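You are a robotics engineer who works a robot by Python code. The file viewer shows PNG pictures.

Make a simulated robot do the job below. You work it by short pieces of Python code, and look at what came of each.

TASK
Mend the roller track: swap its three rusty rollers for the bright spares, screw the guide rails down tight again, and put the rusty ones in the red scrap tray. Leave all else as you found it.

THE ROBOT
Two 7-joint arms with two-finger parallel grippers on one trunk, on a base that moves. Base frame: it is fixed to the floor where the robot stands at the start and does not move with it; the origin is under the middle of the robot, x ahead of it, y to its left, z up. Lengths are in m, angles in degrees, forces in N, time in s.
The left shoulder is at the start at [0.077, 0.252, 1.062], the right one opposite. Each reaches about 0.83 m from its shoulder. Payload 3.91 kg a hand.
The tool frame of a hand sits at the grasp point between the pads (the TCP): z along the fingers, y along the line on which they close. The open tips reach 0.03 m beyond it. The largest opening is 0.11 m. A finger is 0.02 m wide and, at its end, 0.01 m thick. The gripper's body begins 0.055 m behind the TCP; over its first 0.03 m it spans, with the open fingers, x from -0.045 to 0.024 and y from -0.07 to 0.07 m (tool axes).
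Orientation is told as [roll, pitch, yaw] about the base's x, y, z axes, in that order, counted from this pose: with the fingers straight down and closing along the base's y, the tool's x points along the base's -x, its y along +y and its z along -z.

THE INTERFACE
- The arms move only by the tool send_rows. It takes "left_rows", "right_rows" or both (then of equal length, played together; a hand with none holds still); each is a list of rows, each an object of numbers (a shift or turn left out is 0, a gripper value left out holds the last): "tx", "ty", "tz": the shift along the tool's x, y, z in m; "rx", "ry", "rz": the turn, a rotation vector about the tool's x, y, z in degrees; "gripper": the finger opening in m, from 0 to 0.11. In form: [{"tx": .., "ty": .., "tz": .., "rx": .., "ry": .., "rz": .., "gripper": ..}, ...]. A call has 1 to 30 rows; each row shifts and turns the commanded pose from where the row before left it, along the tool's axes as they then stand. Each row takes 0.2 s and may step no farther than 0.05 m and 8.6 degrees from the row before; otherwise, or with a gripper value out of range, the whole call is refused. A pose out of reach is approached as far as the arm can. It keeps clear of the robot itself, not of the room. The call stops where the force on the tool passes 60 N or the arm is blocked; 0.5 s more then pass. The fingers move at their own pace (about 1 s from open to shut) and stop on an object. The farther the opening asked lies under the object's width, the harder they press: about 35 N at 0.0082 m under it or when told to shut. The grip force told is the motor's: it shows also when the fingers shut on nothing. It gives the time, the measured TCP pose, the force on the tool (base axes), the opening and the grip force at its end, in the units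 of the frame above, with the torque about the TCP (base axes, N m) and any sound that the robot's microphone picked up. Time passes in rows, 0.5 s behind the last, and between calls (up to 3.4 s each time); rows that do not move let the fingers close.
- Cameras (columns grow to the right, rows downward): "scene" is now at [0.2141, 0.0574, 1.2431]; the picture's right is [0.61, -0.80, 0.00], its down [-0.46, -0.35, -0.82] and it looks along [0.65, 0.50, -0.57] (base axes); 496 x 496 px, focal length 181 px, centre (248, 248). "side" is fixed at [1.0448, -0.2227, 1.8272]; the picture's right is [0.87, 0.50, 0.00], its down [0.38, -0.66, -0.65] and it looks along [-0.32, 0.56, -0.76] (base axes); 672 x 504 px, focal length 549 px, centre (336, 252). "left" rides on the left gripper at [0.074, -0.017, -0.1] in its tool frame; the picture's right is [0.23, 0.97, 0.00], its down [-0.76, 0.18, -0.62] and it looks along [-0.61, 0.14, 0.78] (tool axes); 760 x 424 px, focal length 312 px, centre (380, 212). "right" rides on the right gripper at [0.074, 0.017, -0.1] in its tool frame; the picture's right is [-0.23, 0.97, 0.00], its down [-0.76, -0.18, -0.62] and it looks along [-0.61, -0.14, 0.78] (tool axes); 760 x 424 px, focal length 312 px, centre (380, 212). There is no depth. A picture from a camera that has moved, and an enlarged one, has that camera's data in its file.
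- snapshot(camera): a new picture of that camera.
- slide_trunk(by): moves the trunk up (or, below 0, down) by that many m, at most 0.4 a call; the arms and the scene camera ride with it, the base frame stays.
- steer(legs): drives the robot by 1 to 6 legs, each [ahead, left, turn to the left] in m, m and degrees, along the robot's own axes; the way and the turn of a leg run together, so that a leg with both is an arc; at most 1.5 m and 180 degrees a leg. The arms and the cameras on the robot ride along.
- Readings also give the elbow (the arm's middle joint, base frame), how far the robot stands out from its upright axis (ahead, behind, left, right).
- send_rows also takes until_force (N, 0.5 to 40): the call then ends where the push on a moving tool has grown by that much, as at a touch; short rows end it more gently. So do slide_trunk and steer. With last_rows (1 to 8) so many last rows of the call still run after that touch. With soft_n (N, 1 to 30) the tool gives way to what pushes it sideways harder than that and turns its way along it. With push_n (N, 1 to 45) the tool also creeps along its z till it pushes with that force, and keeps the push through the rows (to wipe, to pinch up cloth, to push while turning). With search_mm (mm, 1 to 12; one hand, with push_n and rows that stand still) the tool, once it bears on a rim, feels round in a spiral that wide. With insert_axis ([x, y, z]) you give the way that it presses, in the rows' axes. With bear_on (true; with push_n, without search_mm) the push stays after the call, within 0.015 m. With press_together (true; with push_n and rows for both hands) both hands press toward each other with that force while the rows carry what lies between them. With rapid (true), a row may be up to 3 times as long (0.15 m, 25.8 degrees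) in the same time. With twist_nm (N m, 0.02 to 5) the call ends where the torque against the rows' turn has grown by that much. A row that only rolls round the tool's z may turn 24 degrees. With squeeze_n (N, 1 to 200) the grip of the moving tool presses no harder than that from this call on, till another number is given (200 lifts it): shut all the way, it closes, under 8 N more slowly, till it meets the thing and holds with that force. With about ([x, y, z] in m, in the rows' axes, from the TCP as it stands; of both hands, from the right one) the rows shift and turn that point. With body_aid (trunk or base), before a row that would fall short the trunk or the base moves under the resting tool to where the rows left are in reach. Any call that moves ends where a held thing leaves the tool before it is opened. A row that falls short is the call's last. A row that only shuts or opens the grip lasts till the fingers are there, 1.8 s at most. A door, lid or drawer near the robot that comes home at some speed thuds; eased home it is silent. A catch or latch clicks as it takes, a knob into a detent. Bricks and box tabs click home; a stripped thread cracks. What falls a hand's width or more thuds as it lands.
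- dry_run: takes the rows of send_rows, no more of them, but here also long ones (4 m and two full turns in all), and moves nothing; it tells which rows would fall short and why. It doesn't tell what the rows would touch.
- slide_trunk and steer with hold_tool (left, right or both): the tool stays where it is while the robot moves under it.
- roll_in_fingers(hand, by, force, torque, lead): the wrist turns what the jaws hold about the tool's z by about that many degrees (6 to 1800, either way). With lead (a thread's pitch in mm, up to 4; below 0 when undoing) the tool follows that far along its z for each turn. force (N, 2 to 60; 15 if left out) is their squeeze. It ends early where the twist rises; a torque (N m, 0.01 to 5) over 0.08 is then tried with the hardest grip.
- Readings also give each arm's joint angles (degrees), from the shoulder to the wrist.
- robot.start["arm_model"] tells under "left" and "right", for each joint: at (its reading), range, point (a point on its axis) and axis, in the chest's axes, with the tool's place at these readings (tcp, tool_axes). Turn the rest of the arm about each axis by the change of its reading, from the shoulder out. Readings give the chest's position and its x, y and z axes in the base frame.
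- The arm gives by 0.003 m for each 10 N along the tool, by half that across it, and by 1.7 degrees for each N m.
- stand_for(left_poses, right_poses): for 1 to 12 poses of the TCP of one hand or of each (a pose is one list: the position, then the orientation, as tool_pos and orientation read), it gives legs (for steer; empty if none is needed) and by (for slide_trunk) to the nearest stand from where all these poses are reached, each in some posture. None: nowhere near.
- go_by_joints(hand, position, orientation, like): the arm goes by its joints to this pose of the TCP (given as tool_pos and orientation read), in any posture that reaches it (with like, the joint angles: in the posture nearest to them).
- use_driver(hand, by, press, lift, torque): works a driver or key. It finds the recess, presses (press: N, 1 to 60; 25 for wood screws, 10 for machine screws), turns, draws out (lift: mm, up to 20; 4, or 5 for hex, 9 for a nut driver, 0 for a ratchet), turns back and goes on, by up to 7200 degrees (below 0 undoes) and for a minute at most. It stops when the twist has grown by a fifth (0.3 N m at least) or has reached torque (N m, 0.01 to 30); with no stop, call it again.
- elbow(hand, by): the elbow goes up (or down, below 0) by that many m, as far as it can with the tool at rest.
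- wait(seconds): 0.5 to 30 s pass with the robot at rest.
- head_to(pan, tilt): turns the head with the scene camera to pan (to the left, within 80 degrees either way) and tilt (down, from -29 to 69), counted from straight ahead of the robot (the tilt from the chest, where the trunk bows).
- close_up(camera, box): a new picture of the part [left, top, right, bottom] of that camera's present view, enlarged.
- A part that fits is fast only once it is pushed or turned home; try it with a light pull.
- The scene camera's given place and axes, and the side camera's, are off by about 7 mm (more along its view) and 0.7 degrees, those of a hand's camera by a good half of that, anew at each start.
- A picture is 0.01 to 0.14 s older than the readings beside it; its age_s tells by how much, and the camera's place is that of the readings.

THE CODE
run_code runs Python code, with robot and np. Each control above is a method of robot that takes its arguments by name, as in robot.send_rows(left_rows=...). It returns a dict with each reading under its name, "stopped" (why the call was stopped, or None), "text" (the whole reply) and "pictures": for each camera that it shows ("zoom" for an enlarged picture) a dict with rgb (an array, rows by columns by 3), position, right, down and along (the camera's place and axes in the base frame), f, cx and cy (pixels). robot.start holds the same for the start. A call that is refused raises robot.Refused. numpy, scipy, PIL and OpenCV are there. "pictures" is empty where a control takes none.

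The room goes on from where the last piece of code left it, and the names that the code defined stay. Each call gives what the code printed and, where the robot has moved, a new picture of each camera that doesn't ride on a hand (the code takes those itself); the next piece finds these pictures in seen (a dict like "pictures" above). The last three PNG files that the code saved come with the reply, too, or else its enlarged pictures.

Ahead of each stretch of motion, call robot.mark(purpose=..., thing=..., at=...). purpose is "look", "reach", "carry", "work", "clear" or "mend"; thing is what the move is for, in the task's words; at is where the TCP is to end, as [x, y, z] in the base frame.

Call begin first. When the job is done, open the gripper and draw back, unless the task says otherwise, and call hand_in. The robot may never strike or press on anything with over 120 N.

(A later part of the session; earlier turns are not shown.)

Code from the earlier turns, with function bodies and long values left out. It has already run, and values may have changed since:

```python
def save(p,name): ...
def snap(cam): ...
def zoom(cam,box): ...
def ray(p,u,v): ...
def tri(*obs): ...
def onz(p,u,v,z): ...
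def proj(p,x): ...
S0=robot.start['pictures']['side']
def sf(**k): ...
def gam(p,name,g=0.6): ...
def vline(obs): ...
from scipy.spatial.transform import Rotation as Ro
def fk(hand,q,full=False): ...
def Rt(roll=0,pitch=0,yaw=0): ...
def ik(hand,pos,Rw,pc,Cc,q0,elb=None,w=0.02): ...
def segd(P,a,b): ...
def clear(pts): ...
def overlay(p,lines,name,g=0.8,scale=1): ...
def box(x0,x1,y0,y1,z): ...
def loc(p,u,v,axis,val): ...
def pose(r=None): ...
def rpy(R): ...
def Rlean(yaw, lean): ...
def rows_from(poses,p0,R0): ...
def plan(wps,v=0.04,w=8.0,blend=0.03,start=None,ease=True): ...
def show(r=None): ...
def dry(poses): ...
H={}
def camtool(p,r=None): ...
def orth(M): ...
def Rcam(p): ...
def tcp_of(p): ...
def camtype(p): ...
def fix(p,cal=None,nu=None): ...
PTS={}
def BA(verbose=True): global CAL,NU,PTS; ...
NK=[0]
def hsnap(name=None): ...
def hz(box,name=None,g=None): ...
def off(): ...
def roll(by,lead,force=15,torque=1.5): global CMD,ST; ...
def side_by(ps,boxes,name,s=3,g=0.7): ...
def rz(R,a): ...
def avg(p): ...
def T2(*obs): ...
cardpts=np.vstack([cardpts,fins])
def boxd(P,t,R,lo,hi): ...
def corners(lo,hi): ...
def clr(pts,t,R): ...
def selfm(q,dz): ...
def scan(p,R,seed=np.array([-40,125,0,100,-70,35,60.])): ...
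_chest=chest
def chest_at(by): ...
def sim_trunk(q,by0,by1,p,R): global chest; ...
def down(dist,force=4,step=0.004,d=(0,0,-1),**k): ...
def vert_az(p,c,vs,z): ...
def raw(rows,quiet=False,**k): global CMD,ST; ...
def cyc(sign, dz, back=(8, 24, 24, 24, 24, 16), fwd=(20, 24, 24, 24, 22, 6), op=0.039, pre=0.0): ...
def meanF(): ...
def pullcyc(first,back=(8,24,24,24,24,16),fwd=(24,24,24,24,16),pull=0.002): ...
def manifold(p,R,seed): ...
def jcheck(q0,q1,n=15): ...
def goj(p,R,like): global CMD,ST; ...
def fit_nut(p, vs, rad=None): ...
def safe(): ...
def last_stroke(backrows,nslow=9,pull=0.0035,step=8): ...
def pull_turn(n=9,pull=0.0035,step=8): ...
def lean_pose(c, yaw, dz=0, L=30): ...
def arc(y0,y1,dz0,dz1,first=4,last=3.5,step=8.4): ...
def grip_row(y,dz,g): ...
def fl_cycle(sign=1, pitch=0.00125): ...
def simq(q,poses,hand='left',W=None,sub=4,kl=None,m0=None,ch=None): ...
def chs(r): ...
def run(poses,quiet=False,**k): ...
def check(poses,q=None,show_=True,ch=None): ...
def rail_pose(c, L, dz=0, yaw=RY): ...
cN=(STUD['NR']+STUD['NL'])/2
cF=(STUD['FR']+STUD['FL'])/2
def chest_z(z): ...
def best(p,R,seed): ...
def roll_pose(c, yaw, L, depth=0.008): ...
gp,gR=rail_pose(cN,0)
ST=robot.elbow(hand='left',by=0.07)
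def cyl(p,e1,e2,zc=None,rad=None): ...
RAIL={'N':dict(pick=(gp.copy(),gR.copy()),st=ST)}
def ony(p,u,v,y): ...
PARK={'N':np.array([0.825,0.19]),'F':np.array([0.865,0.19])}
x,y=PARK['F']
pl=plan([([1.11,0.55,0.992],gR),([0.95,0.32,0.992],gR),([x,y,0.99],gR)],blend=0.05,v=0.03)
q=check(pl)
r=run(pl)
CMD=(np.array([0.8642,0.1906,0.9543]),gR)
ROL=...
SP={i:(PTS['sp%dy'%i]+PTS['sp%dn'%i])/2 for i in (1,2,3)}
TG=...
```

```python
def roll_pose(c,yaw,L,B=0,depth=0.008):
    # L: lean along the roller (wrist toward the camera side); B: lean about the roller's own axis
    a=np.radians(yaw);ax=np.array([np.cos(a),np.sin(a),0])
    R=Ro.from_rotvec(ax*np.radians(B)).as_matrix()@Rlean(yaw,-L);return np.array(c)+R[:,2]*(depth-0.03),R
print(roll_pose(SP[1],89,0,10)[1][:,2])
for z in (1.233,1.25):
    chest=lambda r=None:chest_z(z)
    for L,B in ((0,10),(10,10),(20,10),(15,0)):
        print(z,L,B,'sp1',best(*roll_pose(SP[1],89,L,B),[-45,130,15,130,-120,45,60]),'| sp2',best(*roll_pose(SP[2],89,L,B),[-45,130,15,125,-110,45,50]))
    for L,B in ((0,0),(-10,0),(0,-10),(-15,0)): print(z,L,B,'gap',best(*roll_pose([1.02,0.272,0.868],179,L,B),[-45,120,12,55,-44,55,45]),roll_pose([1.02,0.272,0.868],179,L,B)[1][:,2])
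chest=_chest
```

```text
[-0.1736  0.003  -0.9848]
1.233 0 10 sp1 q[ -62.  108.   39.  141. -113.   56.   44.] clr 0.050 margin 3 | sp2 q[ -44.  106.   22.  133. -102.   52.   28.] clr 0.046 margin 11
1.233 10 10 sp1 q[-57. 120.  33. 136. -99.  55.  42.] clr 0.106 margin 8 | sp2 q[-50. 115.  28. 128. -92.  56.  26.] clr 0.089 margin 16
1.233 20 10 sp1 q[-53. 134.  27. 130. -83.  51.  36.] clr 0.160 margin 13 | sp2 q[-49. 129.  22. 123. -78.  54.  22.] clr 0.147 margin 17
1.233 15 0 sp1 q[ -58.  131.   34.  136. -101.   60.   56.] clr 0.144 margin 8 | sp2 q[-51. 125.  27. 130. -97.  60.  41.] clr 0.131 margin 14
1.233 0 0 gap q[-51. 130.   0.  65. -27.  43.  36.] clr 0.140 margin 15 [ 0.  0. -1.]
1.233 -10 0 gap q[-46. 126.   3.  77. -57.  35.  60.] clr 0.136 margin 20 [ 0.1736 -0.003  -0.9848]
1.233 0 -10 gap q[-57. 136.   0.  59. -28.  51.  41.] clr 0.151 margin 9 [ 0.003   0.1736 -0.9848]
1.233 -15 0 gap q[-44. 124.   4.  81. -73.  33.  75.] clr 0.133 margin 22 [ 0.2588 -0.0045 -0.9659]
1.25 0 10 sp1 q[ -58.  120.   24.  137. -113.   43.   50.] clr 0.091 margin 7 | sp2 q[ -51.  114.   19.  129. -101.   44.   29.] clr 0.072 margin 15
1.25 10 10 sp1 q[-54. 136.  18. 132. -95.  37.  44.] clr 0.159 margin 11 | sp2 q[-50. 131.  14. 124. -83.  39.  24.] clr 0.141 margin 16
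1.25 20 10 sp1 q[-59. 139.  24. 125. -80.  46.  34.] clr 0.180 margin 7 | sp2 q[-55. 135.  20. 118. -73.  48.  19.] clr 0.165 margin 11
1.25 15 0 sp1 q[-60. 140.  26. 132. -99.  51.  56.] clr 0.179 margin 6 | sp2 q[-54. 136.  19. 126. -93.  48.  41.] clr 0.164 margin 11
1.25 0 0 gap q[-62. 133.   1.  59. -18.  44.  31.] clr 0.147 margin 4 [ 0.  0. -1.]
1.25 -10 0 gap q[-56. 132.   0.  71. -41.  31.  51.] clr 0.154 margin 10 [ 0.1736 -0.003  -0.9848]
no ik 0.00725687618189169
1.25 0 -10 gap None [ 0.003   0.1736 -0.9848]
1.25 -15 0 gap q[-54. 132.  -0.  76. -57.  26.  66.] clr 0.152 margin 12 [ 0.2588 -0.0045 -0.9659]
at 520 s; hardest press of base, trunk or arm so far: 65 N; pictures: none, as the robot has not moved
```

```python
TY=179.08
g8,R8=roll_pose(ROL[8],TY,0);hov=g8+[0,0,0.085]
p,R=CMD
pl=[(p,R,0.03)]+plan([(p+[0,0,0.04],R),([0.92,0.30,1.06],Rt(yaw=125),0.042)],blend=0.03)
q=check(pl)
qg,e,pts=ik('left',hov,R8,*chest(),np.array([-10,115,-82,65,28,50,-43.]));print(qg.round(),e,pts[3])
jcheck(q,qg);check(plan([(g8,R8)],start=(hov,R8),v=0.02),qg)
print('rows only')
pl2=[(p,R,0.03)]+plan([(p+[0,0,0.04],R),([0.98,0.35,1.01],Rt(yaw=125),0.042),(hov,R8),(g8,R8)],blend=0.03)
check(pl2)
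```

```text
n 9 clear [0.182 0.225 0.222 0.191] at [0 8 8 8] ens [0.18, 0.145, 0.161] err 0.0 q [ -1. 130. -18. 102. -51.  53.   7.] elb [0.779 0.516 1.419] margin J2 13
[ -9. 119. -89.  68.  29.  54. -44.] 2.8738495119027625e-07 [0.8066 0.5616 1.3505]
joint path clear [0.115 0.16  0.212 0.084] [ 9  7 14 12] zmin 0.971 mid [0.965 0.504 0.977]
n 6 clear [0.074 0.18  0.206 0.087] at [5 0 5 0] ens [0.074, 0.074, 0.073] err 0.0 q [-12. 109. -81.  64.  26.  47. -42.] elb [0.817 0.582 1.296] margin J2 29
rows only
n 20 clear [0.061 0.157 0.163 0.087] at [19 11 16 17] ens [0.06, 0.055, 0.057] err 0.0 q [  42.  109. -103.   64.  -21.   46.  -16.] elb [0.78  0.658 1.299] margin J2 13
at 520 s; hardest press of base, trunk or arm so far: 65 N; pictures: none, as the robot has not moved
```

```python
robot.mark(purpose='reach',thing='left rusty roller',at=list(g8))
hov=g8+[0,0,0.07]
pl=[(p,R,0.03)]+plan([(p+[0,0,0.04],R),([0.98,0.35,1.01],Rt(yaw=125),0.042),([hov[0],hov[1]-0.03,1.0],R8),(hov,R8)],blend=0.03)
check(pl);r=run(pl);print(safe())
hsnap('a.png');off()
check(plan([(g8,R8)],v=0.02))
def rline(c,yaw=TY,r=0.0,ext=0.1,z=0):
    a=np.radians(yaw);u=np.array([np.cos(a),np.sin(a),0]);n=np.array([-u[1],u[0],0]);return [c+n*r+u*s+[0,0,z] for s in (-ext,ext)]
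P_=H['k%d'%NK[0]]
overlay(fix(P_),[(rline(ROL[k]),'lime') for k in (6,7,8,9)],'b.png',scale=2)
```

```text
n 19 clear [0.1   0.158 0.163 0.087] at [18 11 18 17] ens [0.099, 0.094, 0.096] err 0.0 q [ 39. 118. -96.  68. -24.  52. -14.] elb [0.761 0.66  1.345] margin J2 13
t 524.1 tcp [1.0114, 0.7311, 0.9843] [0.0, 0.3, 179.2] F [0.4, 1.0, 0.0] M [-0.05, -0.02, 0.01] w 0.0423 gf 0.1
  q [38.7, 117.4, -96.0, 66.8, -23.1, 51.7, -14.7] elb [0.763, 0.6602, 1.342] chest [0.2717, 0.3865, 1.2321] stopped: None
   ["left joints allow a turn about the tool's z of: [170.0, -220.0]", 'hardest press of base, trunk or arm so far: 65 N']
[0.0983 0.1825 0.1638 0.0856]
off mm [ 1.5 -0.1 -2.7] [ 2.5  0.3 -3.4] rot [-0.04 -0.4   0.02]
n 6 clear [0.061 0.182 0.164 0.087] at [5 0 0 0] ens [0.061, 0.061, 0.047] err 0.0 q [  42.  110. -103.   64.  -21.   46.  -16.] elb [0.78  0.657 1.299] margin J2 30
at 524 s; hardest press of base, trunk or arm so far: 65 N; pictures: scene, side, a.png, b.png
```

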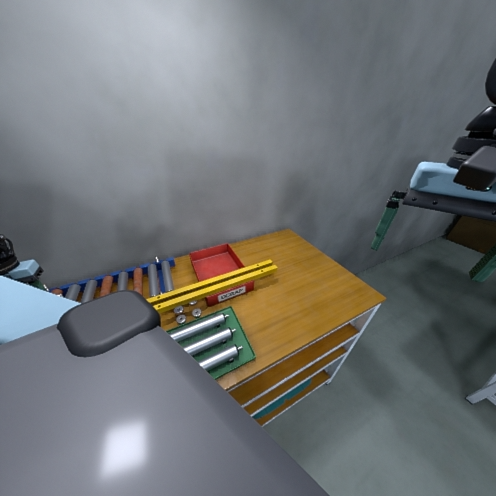

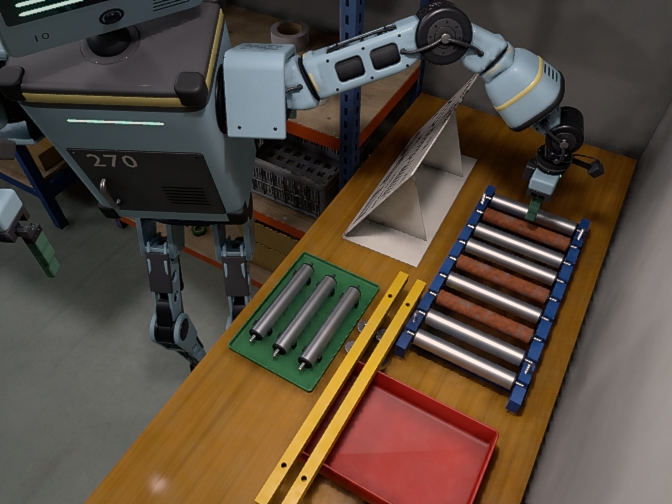

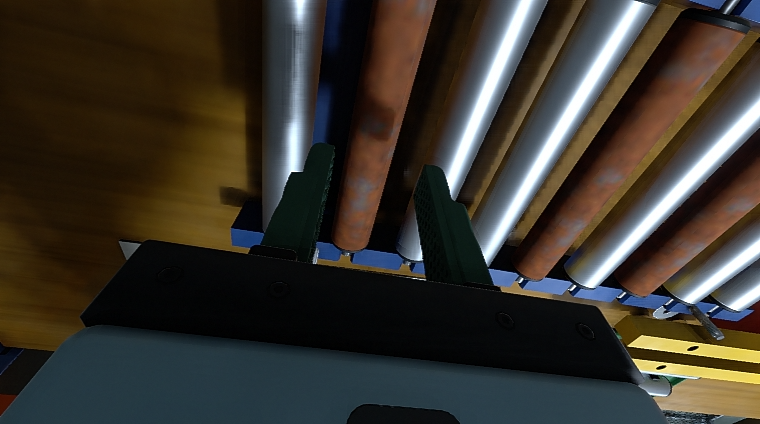

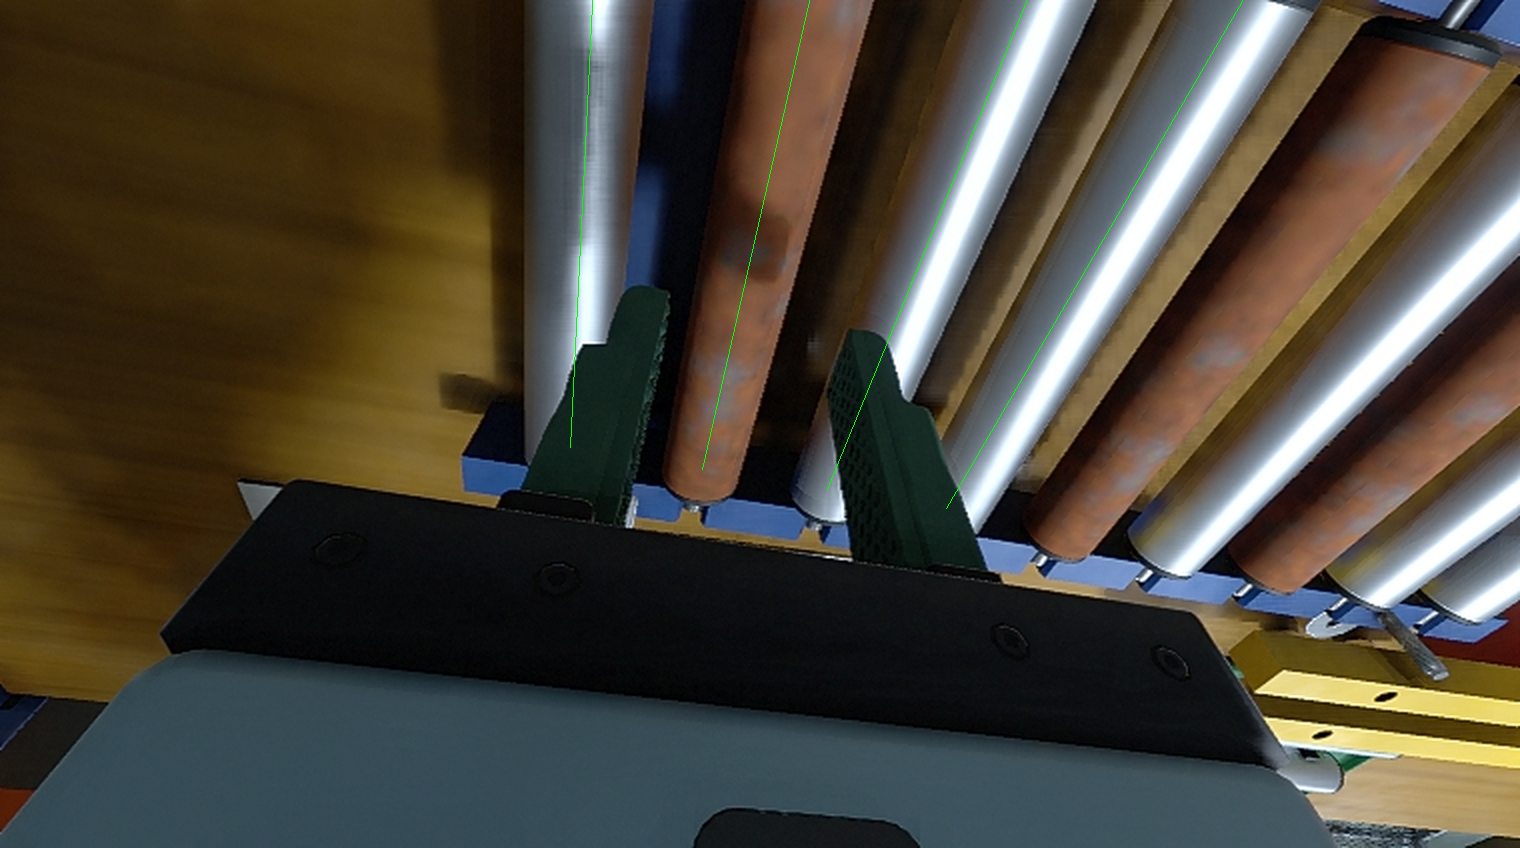

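```python
def resync(w=1.0):
    global CMD
    p=H['k%d'%NK[0]];t1,R1=pose();t2,R2=tcp_of(p)
    rv=(Ro.from_matrix(R1@CMD[1].T).as_rotvec()+Ro.from_matrix(R2@CMD[1].T).as_rotvec())/2
    CMD=(CMD[0]+w*((t1+t2)/2-CMD[0]),Ro.from_rotvec(w*rv).as_matrix()@CMD[1])
resync(0.85)
def side_at(X,half=22,name=None,g=0.8):
    u,v=proj(fix(S0),X);p=zoom('side',[u-half*4/3,v-half,u+half*4/3,v+half])
    if name: gam(p,name,g)
    return p
REF={}
for k in (3,5,8):
    a,b=rline(ROL[k],ext=0.104);REF[k]=(side_at(b,42),side_at(a,42))
side_by(REF[8],[(186,102,486,402)]*2,'a.png',2)
pl=plan([(g8+[0,0,0.035],R8),(g8,R8)],v=0.02)
run(pl);print(safe())
run([(g8,R8,0.0),(g8,R8,None),(g8,R8,None),(g8,R8,None)]);print(meanF())
hsnap('b.png');off()
```

```text
t 525.8 tcp [1.0079, 0.7305, 0.9181] [0.1, -0.3, 179.0] F [-0.2, 0.0, 0.3] M [0.03, 0.0, 0.0] w 0.0423 gf 0.1
  q [41.5, 109.7, -102.5, 63.7, -20.2, 46.7, -16.6] elb [0.7788, 0.6559, 1.2979] chest [0.2716, 0.3863, 1.2321] stopped: None
   ["left joints allow a turn about the tool's z of: [170.0, -220.0]", 'hardest press of base, trunk or arm so far: 65 N']
[0.0612 0.1887 0.1705 0.0878]
t 526.9 tcp [1.0075, 0.7307, 0.9177] [0.1, -0.3, 179.0] F [-1.0, -0.7, 0.6] M [-0.01, 0.01, 0.0] w 0.0307 gf 35.2
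  q [41.5, 109.7, -102.6, 63.7, -20.1, 46.6, -16.7] elb [0.7792, 0.658, 1.2989] chest [0.2715, 0.3864, 1.2321] stopped: None
   ["left joints allow a turn about the tool's z of: [170.0, -220.0]", 'hardest press of base, trunk or arm so far: 65 N']
[-0.35 -0.28  0.11]
off mm [-2.4 -0.5  0.7] [-2.9  1.   0.7] rot [-0.02  0.32 -0.05]
at 527 s; hardest press of base, trunk or arm so far: 65 N; pictures: scene, side, a.png, b.png
```

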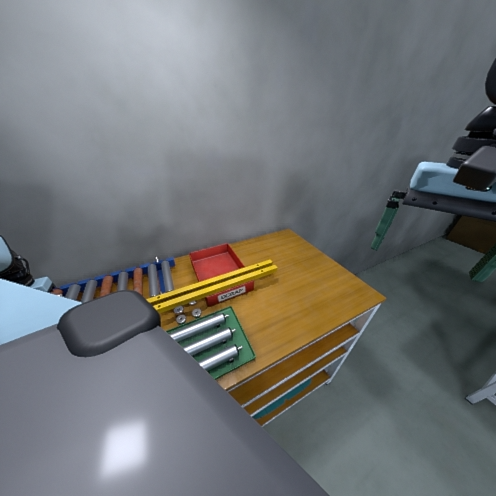

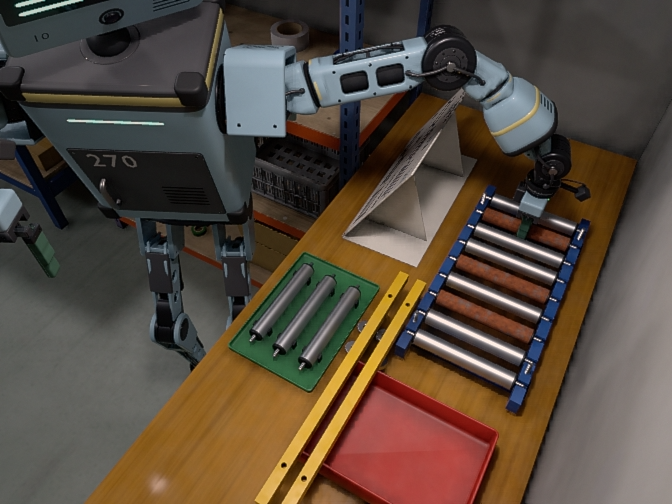

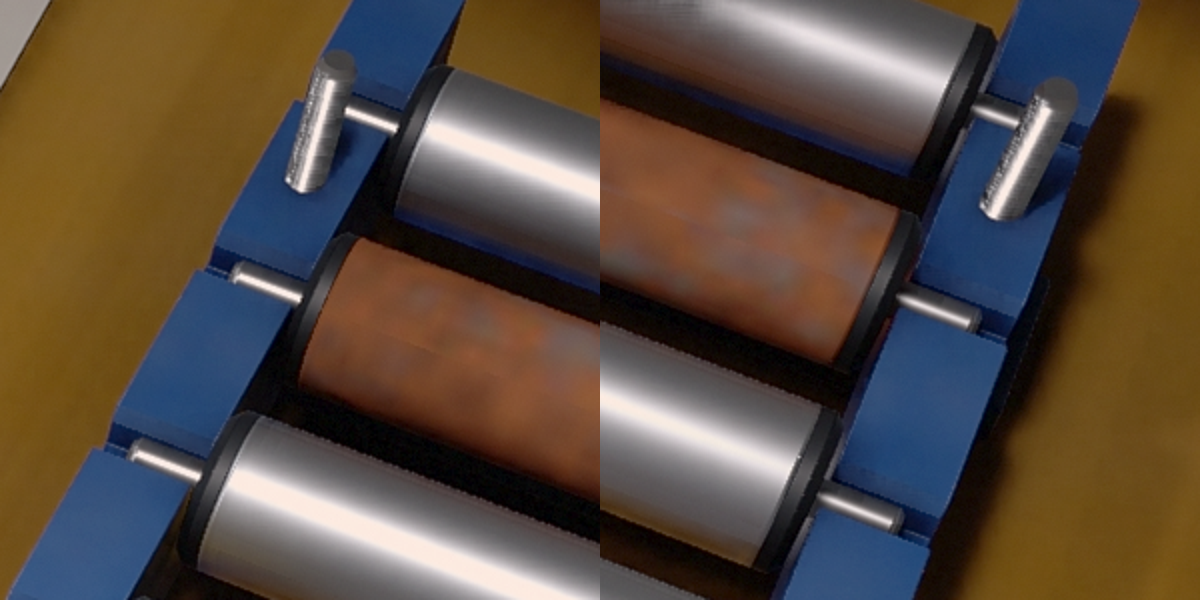

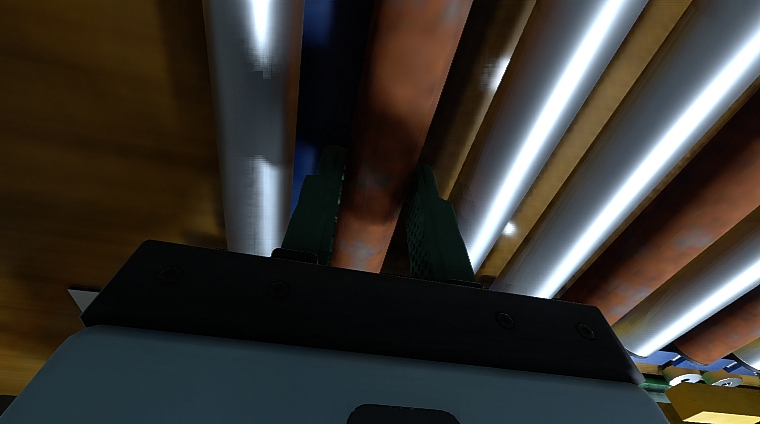

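```python
GAP=np.array([1.015,0.276,0.868])
gg,RG=roll_pose(GAP,TY,0)
robot.mark(purpose='carry',thing='left rusty roller: out of the track, laid aside',at=list(gg))
r=run([(g8+[0,0,0.005*k],R8,None) for k in range(1,7)],until_force=12);print(safe())
for h in (0.985,):
    pl=plan([([1.01,0.725,h],R8),([1.015,0.5,h],R8),([gg[0],gg[1],h],R8),(gg+[0,0,0.07],R8)],blend=0.03,v=0.035)
    q=check(pl);check(plan([(gg,RG)],start=(gg+[0,0,0.07],RG),v=0.02),q)
    for x_ in simq(ST['left_joint angles'],pl,kl=1,m0=15)[::3]: print('   ',x_[0].round(),x_[1][3].round(3))
```

```text
t 528.5 tcp [1.0089, 0.7291, 0.9477] [0.1, -0.4, 179.1] F [0.3, 1.1, -2.2] M [0.01, 0.02, 0.0] w 0.0307 gf 34.9
  q [39.4, 113.5, -98.7, 65.9, -21.8, 48.8, -15.3] elb [0.7719, 0.6574, 1.3213] chest [0.2717, 0.3865, 1.2321] stopped: None
   ["left joints allow a turn about the tool's z of: [170.0, -220.0]", 'hardest press of base, trunk or arm so far: 65 N']
[0.0785 0.1907 0.1677 0.0867]
n 17 clear [0.086 0.181 0.167 0.081] at [0 2 0 9] ens [0.086, 0.086, -0.02] err 0.0 q [-36. 129.  -5.  72. -34.  49.  41.] elb [0.82  0.428 1.334] margin J2 18
n 6 clear [0.135 0.295 0.228 0.081] at [5 0 0 0] ens [0.135, 0.124, 0.116] err 0.0 q [-50. 128.   2.  67. -32.  43.  39.] elb [0.829 0.411 1.286] margin J1 16
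    [ 39. 115. -97.  67. -22.  49. -15.] [0.769 0.658 1.331]
    [ 28. 120. -81.  78. -28.  47.  -2.] [0.769 0.632 1.365]
    [ 15. 121. -63.  84. -34.  45.  14.] [0.783 0.595 1.375]
    [  1. 122. -42.  85. -38.  46.  28.] [0.799 0.55  1.373]
    [-17. 124. -21.  81. -38.  48.  38.] [0.812 0.491 1.363]
    [-34. 129.  -6.  73. -34.  50.  41.] [0.818 0.431 1.34 ]
at 529 s; hardest press of base, trunk or arm so far: 65 N; pictures: scene, side
```

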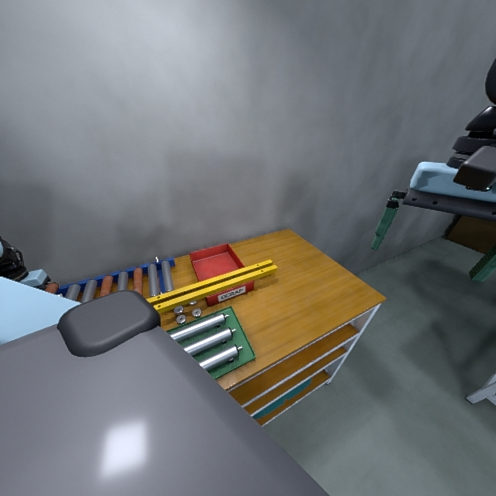

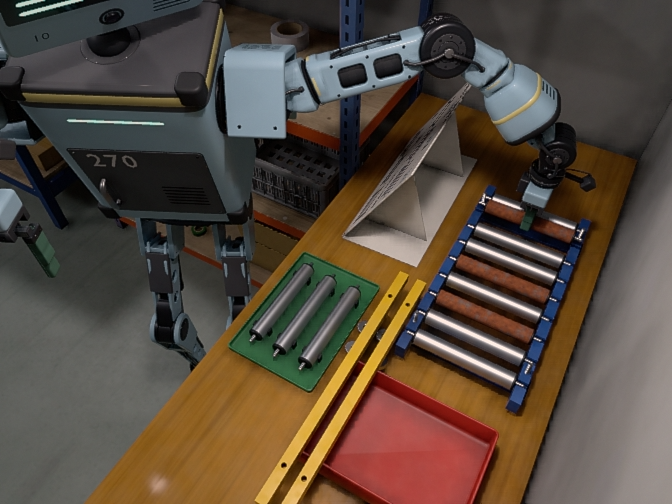

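```python
pl=plan([([1.01,0.725,h],R8),([1.015,0.5,h],R8),([gg[0],gg[1],h],R8),(gg+[0,0,0.075],R8)],blend=0.03,v=0.035)
r=run(pl);print(safe())
hsnap('a.png');off()
check(plan([(gg,RG)],v=0.02))
overlay(fix(H['k%d'%NK[0]]),[(rline(GAP+[0,0,-0.016],r=s),'lime') for s in (-0.033,0.033)]+[(rline(np.array([1.015,0.235,0.906])),'cyan')],'a.png',scale=1)
```

```text
t 532.2 tcp [1.016, 0.2747, 0.967] [0.1, -0.3, 179.1] F [-0.5, 0.0, -2.5] M [-0.02, 0.03, 0.0] w 0.0307 gf 35.3
  q [-34.6, 128.3, -4.3, 72.2, -35.1, 50.3, 41.4] elb [0.8203, 0.4328, 1.3359] chest [0.272, 0.3862, 1.2316] stopped: None
   ["left joints allow a turn about the tool's z of: [230.0, -150.0]", 'hardest press of base, trunk or arm so far: 65 N']
[0.157  0.2946 0.2279 0.0798]
off mm [ 1.  -1.3  2. ] [ 0.2 -1.2  1.4] rot [-0.15  0.25  0.05]
n 6 clear [0.133 0.294 0.228 0.081] at [5 0 0 0] ens [0.133, 0.123, 0.115] err 0.0 q [-50. 127.   3.  68. -33.  44.  40.] elb [0.83  0.414 1.285] margin J1 16
at 532 s; hardest press of base, trunk or arm so far: 65 N; pictures: scene, side, a.png
```

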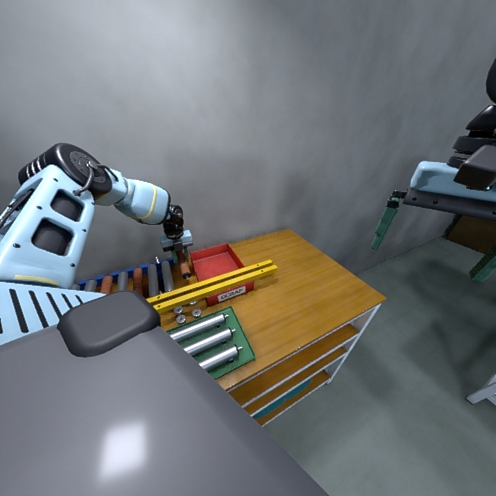

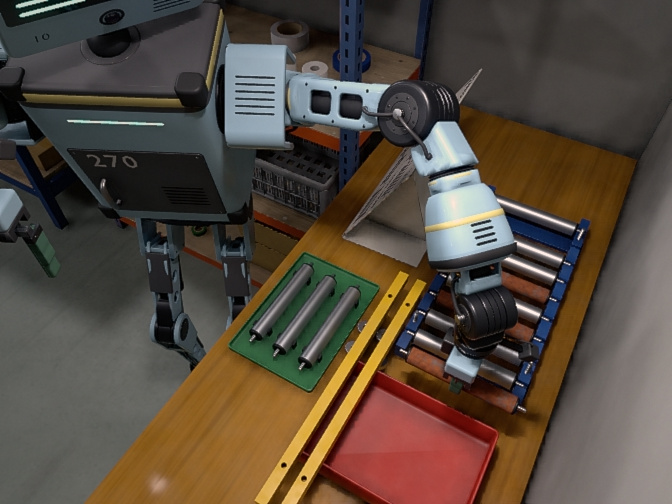

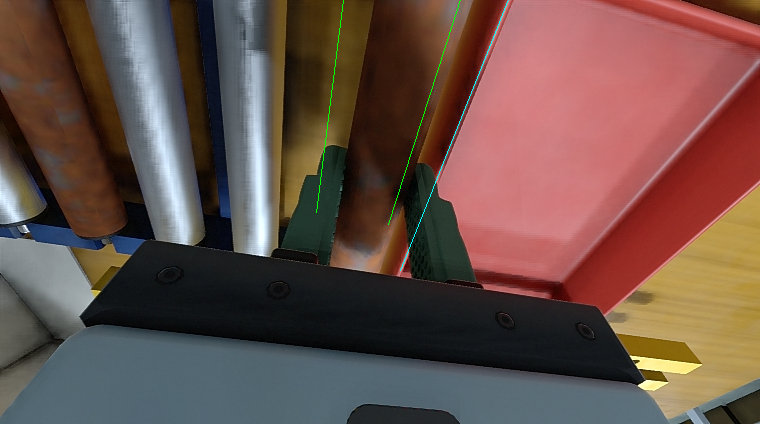

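```python
gg=gg+[0,0.002,0]
r=run(plan([(gg+[0,0,0.008],RG)],v=0.025),quiet=True)
down(0.018,force=4,step=0.003)
hsnap();off();resync(0.5)
p,R=CMD
ASIDE={'gap':(p.copy(),R.copy())}
s3,RS3=roll_pose(SP[3],89.03,0,8);hov=s3-RS3[:,2]*0.08
pl=[(p-[0,0,0.0005],R,None),(p-[0,0,0.0005],R,0.038)]+plan([(p+[0,0,0.09],R,0.042),([0.86,0.29,1.0],Rt(yaw=130)),(hov,RS3)],blend=0.03)
q=check(pl);check(plan([(s3,RS3)],start=(hov,RS3),v=0.02),q)
```

```text
t 535.1 tcp [1.0129, 0.2763, 0.8875] [0.1, -0.4, 179.1] F [1.1, 0.3, -2.9] M [0.01, 0.02, 0.01] w 0.0307 gf 34.6
  q [-49.5, 127.3, 2.5, 68.0, -33.0, 43.4, 39.7] elb [0.8297, 0.4124, 1.2838] chest [0.271, 0.3849, 1.231] stopped: stopped in row 6 (left hand): the force on the tool changed by as much as was asked; the commanded pose now lies on the row's line, as far along as the tool got
   ["left joints allow a turn about the tool's z of: [220.0, -160.0]", 'hardest press of base, trunk or arm so far: 65 N', "stopped in row 6 (left hand): the force on the tool changed by as much as was asked; the commanded pose now lies on the row's line, as far along as the tool got"]
off mm [0. 0. 0.] [-0.3 -0.1  2.4] rot [ 0.   -0.17 -0.03]
n 18 clear [0.133 0.191 0.227 0.083] at [ 1 17 15  0] ens [0.133, 0.109, 0.08] err 0.0 q [ -8. 128. -13. 129. -68.  37.   1.] elb [0.792 0.494 1.398] margin J2 14
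n 6 clear [0.122 0.191 0.228 0.36 ] at [5 0 0 0] ens [0.122, 0.101, 0.102] err 0.0 q [-30. 131.  -7. 126. -82.  24.  14.] elb [0.811 0.432 1.355] margin J4 15
at 535 s; hardest press of base, trunk or arm so far: 65 N; pictures: scene, side
```

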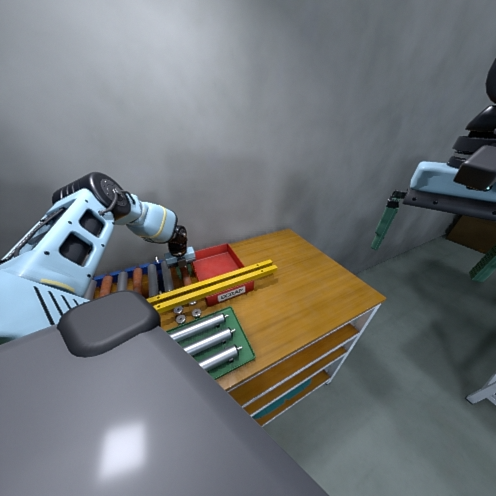

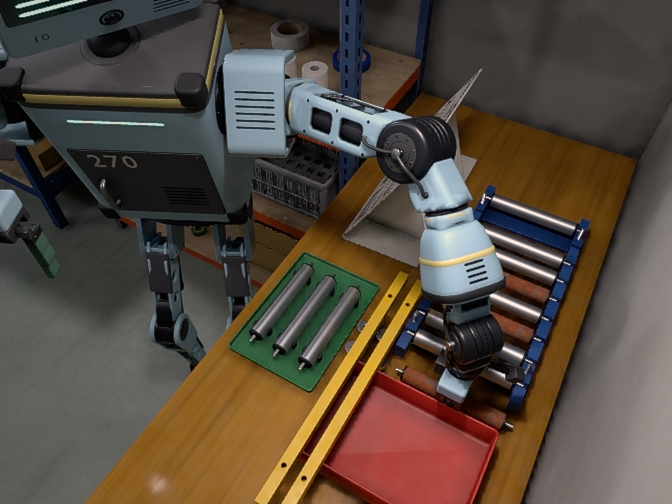

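```python
s3,RS3=roll_pose(SP[3],89.03,0,4);hov=s3-RS3[:,2]*0.08
robot.mark(purpose='reach',thing='bright spare roller',at=list(s3))
pl=[(p-[0,0,0.001],R,None),(p-[0,0,0.001],R,None),(p-[0,0,0.001],R,0.038)]+plan([(p+[0,0,0.09],R),([0.86,0.29,1.0],Rt(yaw=130),0.042),(hov,RS3)],blend=0.03)
check(pl);r=run(pl);print(safe())
P_=hsnap();off()
check(plan([(s3,RS3)],v=0.02))
overlay(fix(P_),[(rline(SP[i],89.03,ext=0.1176),'red') for i in (1,2,3)],'b.png',scale=2)
```

```text
n 19 clear [0.133 0.19  0.228 0.083] at [ 1 18 13  0] ens [0.133, 0.12, 0.09] err 0.0 q [-10. 135. -14. 133. -74.  31.  10.] elb [0.779 0.468 1.419] margin J4 11
t 539.6 tcp [0.7443, 0.3021, 0.9702] [3.7, -0.1, 88.9] F [0.1, -0.4, 0.0] M [0.0, 0.0, -0.03] w 0.0416 gf 0.1
  q [-10.0, 131.9, -12.5, 132.6, -77.0, 33.8, 12.3] elb [0.7862, 0.4808, 1.4104] chest [0.273, 0.3856, 1.2317] stopped: None
   ["left joints allow a turn about the tool's z of: [180.0, -170.0]", 'hardest press of base, trunk or arm so far: 65 N']
[0.1431 0.1898 0.2278 0.3783]
off mm [-0.8  0.7 -0.8] [-0.8  1.4  0.9] rot [-0.02 -0.39 -0.11]
n 6 clear [0.126 0.19  0.228 0.379] at [5 1 0 0] ens [0.125, 0.099, 0.107] err 0.0 q [-31. 132.  -6. 128. -96.  25.  30.] elb [0.811 0.424 1.358] margin J4 12
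at 540 s; hardest press of base, trunk or arm so far: 65 N; pictures: scene, side, b.png
```

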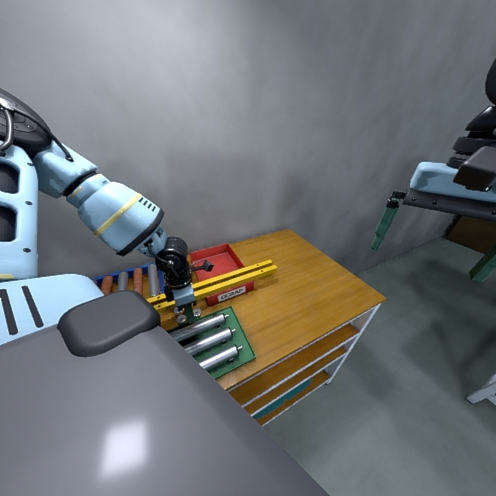

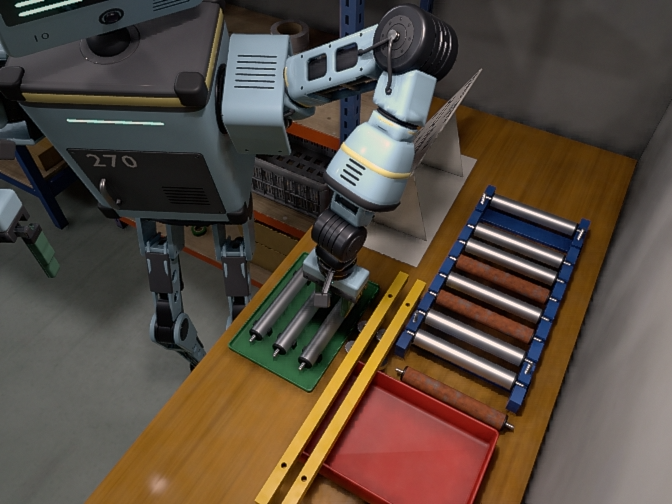

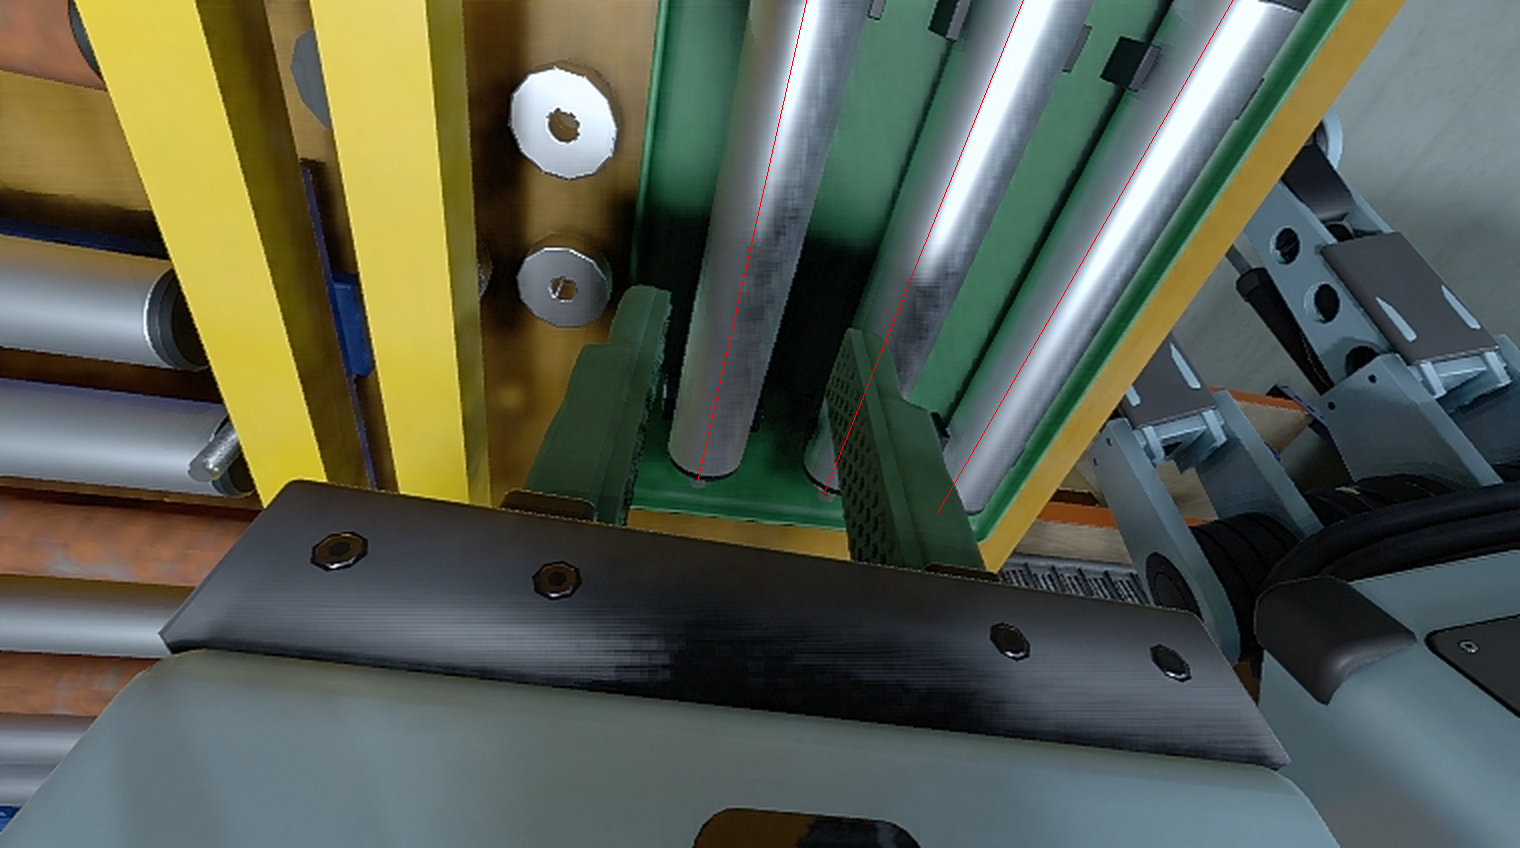

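```python
resync(0.5)
r=run(plan([(s3-RS3[:,2]*0.03,RS3),(s3,RS3)],v=0.02));print(safe())
run([(s3,RS3,0.0),(s3,RS3,None),(s3,RS3,None),(s3,RS3,None)]);print(meanF())
hsnap();off()
def meas():
    t1,R1=pose();t2,R2=tcp_of(H['k%d'%NK[0]]);return (t1+t2)/2,orth(R1+R2)
def inhand(c,yaw):
    t,R=meas();a=np.radians(yaw);return R.T@(c-t),R.T@np.array([np.cos(a),np.sin(a),0])
IH=inhand(SP[3],89.03);print(IH)
CR={3:(CMD[0].copy(),CMD[1].copy())}
robot.mark(purpose='carry',thing='bright spare roller: into the left empty slot',at=list(g8))
r=run([(s3+[0,0,0.005*k],RS3,None) for k in range(1,5)],until_force=12)
hov8=g8+[0,0,0.045]
pl=plan([(s3+[0,0,0.10],RS3),([0.86,0.33,1.0],Rt(yaw=115)),([0.99,0.50,1.0],Rt(yaw=165)),([g8[0],g8[1]-0.02,0.995],R8),(hov8,R8)],blend=0.04,v=0.035)
q=check(pl);check(plan([(g8,R8)],start=(hov8,R8),v=0.02),q)
def rollclear(poses,IH):
    m=9;zm=9
    for p,R,_ in poses:
        c=p+R@IH[0];u=R@IH[1];m=min(m,segd(cardpts,c-0.118*u,c+0.118*u)-0.016)
    return m
print(rollclear(pl,IH))
```

```text
t 541.1 tcp [0.7416, 0.3023, 0.8914] [4.2, -0.3, 89.0] F [0.1, 0.8, 0.0] M [0.01, 0.01, 0.02] w 0.0416 gf 0.0
  q [-30.3, 131.1, -6.0, 127.6, -94.3, 25.6, 27.2] elb [0.8119, 0.4286, 1.3549] chest [0.2729, 0.3854, 1.2317] stopped: None
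   ["left joints allow a turn about the tool's z of: [200.0, -150.0]", 'hardest press of base, trunk or arm so far: 65 N']
[0.1244 0.1904 0.2286 0.3804]
t 542.3 tcp [0.7413, 0.3023, 0.8915] [4.2, -0.3, 89.0] F [-1.4, -0.8, 0.6] M [0.02, 0.03, 0.0] w 0.0309 gf 35.0
  q [-30.3, 131.0, -6.0, 127.6, -94.3, 25.6, 27.2] elb [0.8119, 0.4286, 1.3549] chest [0.2728, 0.3854, 1.2316] stopped: None
   ["left joints allow a turn about the tool's z of: [200.0, -150.0]", 'hardest press of base, trunk or arm so far: 65 N']
[-0.88 -0.25 -0.01]
off mm [1.8 0.8 0.3] [1.9 0.8 0.3] rot [ 0.21  0.17 -0.07]
(array([0.0009, 0.0017, 0.0224]), array([-1.    ,  0.0005,  0.0045]))
t 543.6 tcp [0.7407, 0.3037, 0.9108] [4.1, -0.3, 89.0] F [-0.4, 0.2, -2.8] M [0.03, -0.01, 0.02] w 0.0309 gf 35.2
  q [-26.2, 131.7, -7.7, 129.1, -90.0, 26.7, 23.7] elb [0.8041, 0.4372, 1.3733] chest [0.2707, 0.3868, 1.2341] stopped: None
   ["left joints allow a turn about the tool's z of: [190.0, -150.0]", 'hardest press of base, trunk or arm so far: 65 N']
n 21 clear [0.084 0.139 0.161 0.087] at [20  9 18 19] ens [0.084, 0.08, 0.082] err 0.0 q [ 43. 115. -99.  66. -26.  50. -13.] elb [0.765 0.666 1.327] margin J4 12
n 4 clear [0.058 0.189 0.162 0.087] at [3 0 0 0] ens [0.058, 0.058, 0.045] err 0.0 q [  46.  109. -104.   63.  -24.   47.  -15.] elb [0.777 0.662 1.297] margin J2 33
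0.07506857569864067
at 544 s; hardest press of base, trunk or arm so far: 65 N; pictures: scene, side
```

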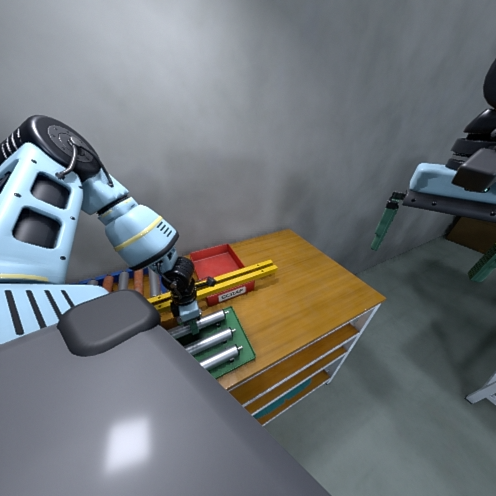

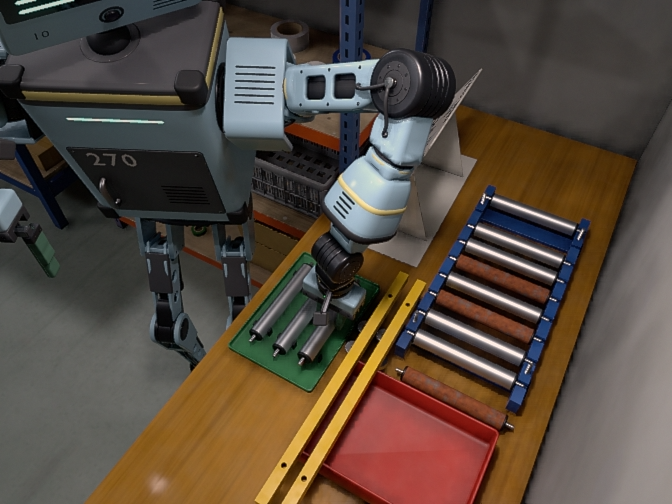

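```python
IH=(np.array([0.0009,0,0.0224]),IH[1])
def place_pose(c,R,IH): return np.array(c)-R@IH[0]
t8=place_pose(ROL[8],R8,IH);hov8=t8+[0,0,0.022]
pl=plan([(s3+[0,0,0.10],RS3),([0.86,0.33,1.0],Rt(yaw=115)),([0.99,0.50,1.0],Rt(yaw=165)),([t8[0],t8[1]-0.015,0.995],R8),(t8+[0,0,0.05],R8),(hov8,R8)],blend=0.04,v=0.035)
check(pl);r=run(pl);print(safe())
hsnap();off()
def ends_view(k,name='a.png'):
    a,b=rline(ROL[k],ext=0.104);V=(side_at(b,42),side_at(a,42))
    side_by(V,[(186,72,486,372)]*2,name,2);return V
V=ends_view(8)
```

```text
n 22 clear [0.071 0.139 0.16  0.087] at [21  9 19 19] ens [0.071, 0.067, 0.069] err 0.0 q [  44.  113. -101.   65.  -26.   48.  -13.] elb [0.77  0.665 1.313] margin J4 12
t 548.4 tcp [1.0103, 0.7308, 0.9408] [-0.3, 0.1, 178.7] F [0.0, 0.0, -2.0] M [0.01, 0.01, -0.03] w 0.0309 gf 35.2
  q [43.7, 112.9, -100.6, 65.5, -25.6, 48.5, -13.6] elb [0.7726, 0.6612, 1.3117] chest [0.2721, 0.3867, 1.2314] stopped: None
   ["left joints allow a turn about the tool's z of: [170.0, -220.0]", 'hardest press of base, trunk or arm so far: 65 N']
[0.0717 0.1938 0.1645 0.0861]
off mm [ 1.3 -0.4  1.4] [ 0.3 -0.1  1.9] rot [ 0.17 -0.08 -0.33]
at 548 s; hardest press of base, trunk or arm so far: 65 N; pictures: scene, side, a.png
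```

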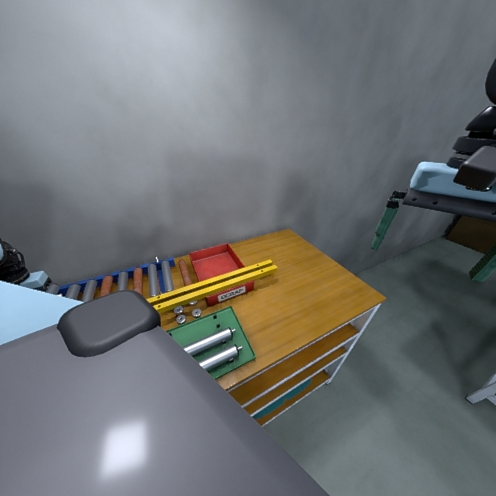

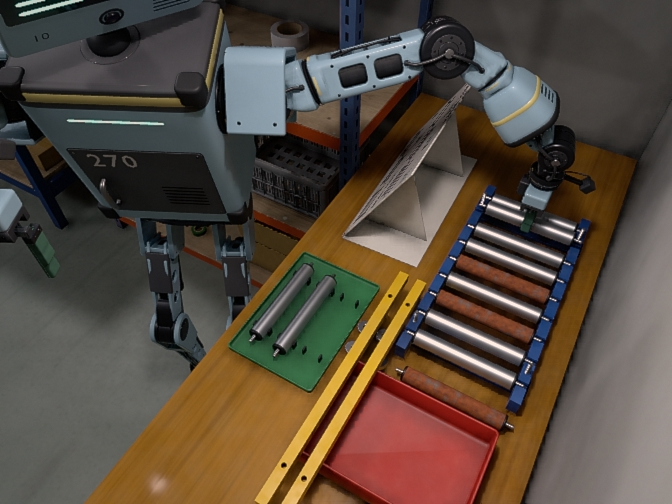

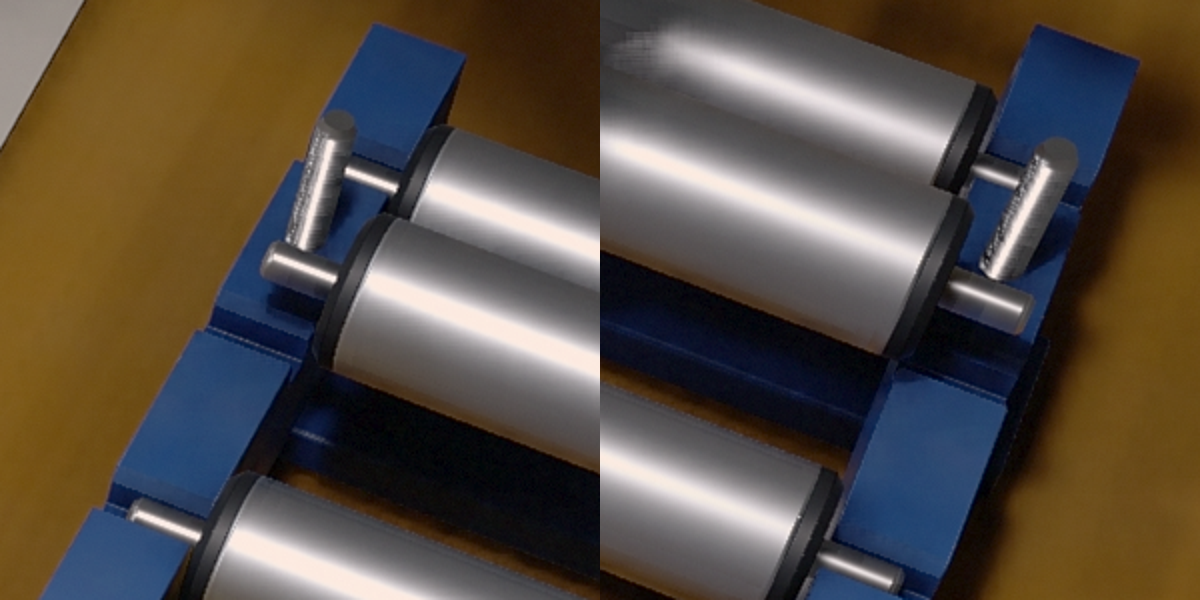

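```python
def cmp_ends(V,k,now,ref,z,oy=72,oyr=102):
    out=[]
    for i in (0,1):
        a=onz(fix(V[i]),186+(now[i][0]-600*i)/2,oy+now[i][1]/2,z);b=onz(fix(REF[k][i]),186+(ref[i][0]-600*i)/2,oyr+ref[i][1]/2,0.895);out.append(a[:2]-b[:2]);print(a,b,((a-b)[:2]*1000).round(1))
    return np.array(out)
zc=meas()[0][2]-0.0224
cmp_ends(V,8,[(368.5,297),(918,275.5)],[(331,313),(864.5,283)],zc)
cmp_ends(V,8,[(268,259),(1024,313)],[(237,277),(972,323)],zc)
```

```text
[0.9154 0.7311 0.9187] [0.9124 0.7323 0.895 ] [ 2.9 -1.2]
[1.11   0.7275 0.9187] [1.1071 0.7305 0.895 ] [ 3. -3.]
[0.8948 0.7316 0.9187] [0.8929 0.7328 0.895 ] [ 1.9 -1.2]
[1.1292 0.7277 0.9187] [1.127  0.7303 0.895 ] [ 2.2 -2.6]
at 548 s; hardest press of base, trunk or arm so far: 65 N; pictures: none, as the robot has not moved
```

```python
p,R=CMD;R=rz(R,0.38);p=p+[-0.0023,0.0015,0]
run([(p+[0,0,-0.002],R,None)],quiet=True)
r=down(0.028,force=6,step=0.003)
hsnap();off();V=ends_view(8)
```

```text
t 551.6 tcp [1.0079, 0.7323, 0.917] [-0.1, -0.3, 179.3] F [-0.7, -2.3, 1.3] M [-0.06, 0.06, -0.03] w 0.0309 gf 35.2
  q [45.1, 110.2, -103.9, 64.1, -23.5, 46.8, -14.6] elb [0.7786, 0.6635, 1.2978] chest [0.2716, 0.3862, 1.2313] stopped: stopped in row 10 (left hand): the force on the tool changed by as much as was asked; the commanded pose now lies on the row's line, as far along as the tool got
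   ["left joints allow a turn about the tool's z of: [170.0, -210.0]", 'hardest press of base, trunk or arm so far: 65 N', "stopped in row 10 (left hand): the force on the tool changed by as much as was asked; the commanded pose now lies on the row's line, as far along as the tool got"]
off mm [0. 0. 0.] [-2.5 -0.4  1.2] rot [-0.08 -0.22 -0.03]
at 552 s; hardest press of base, trunk or arm so far: 65 N; pictures: scene, side, a.png
```

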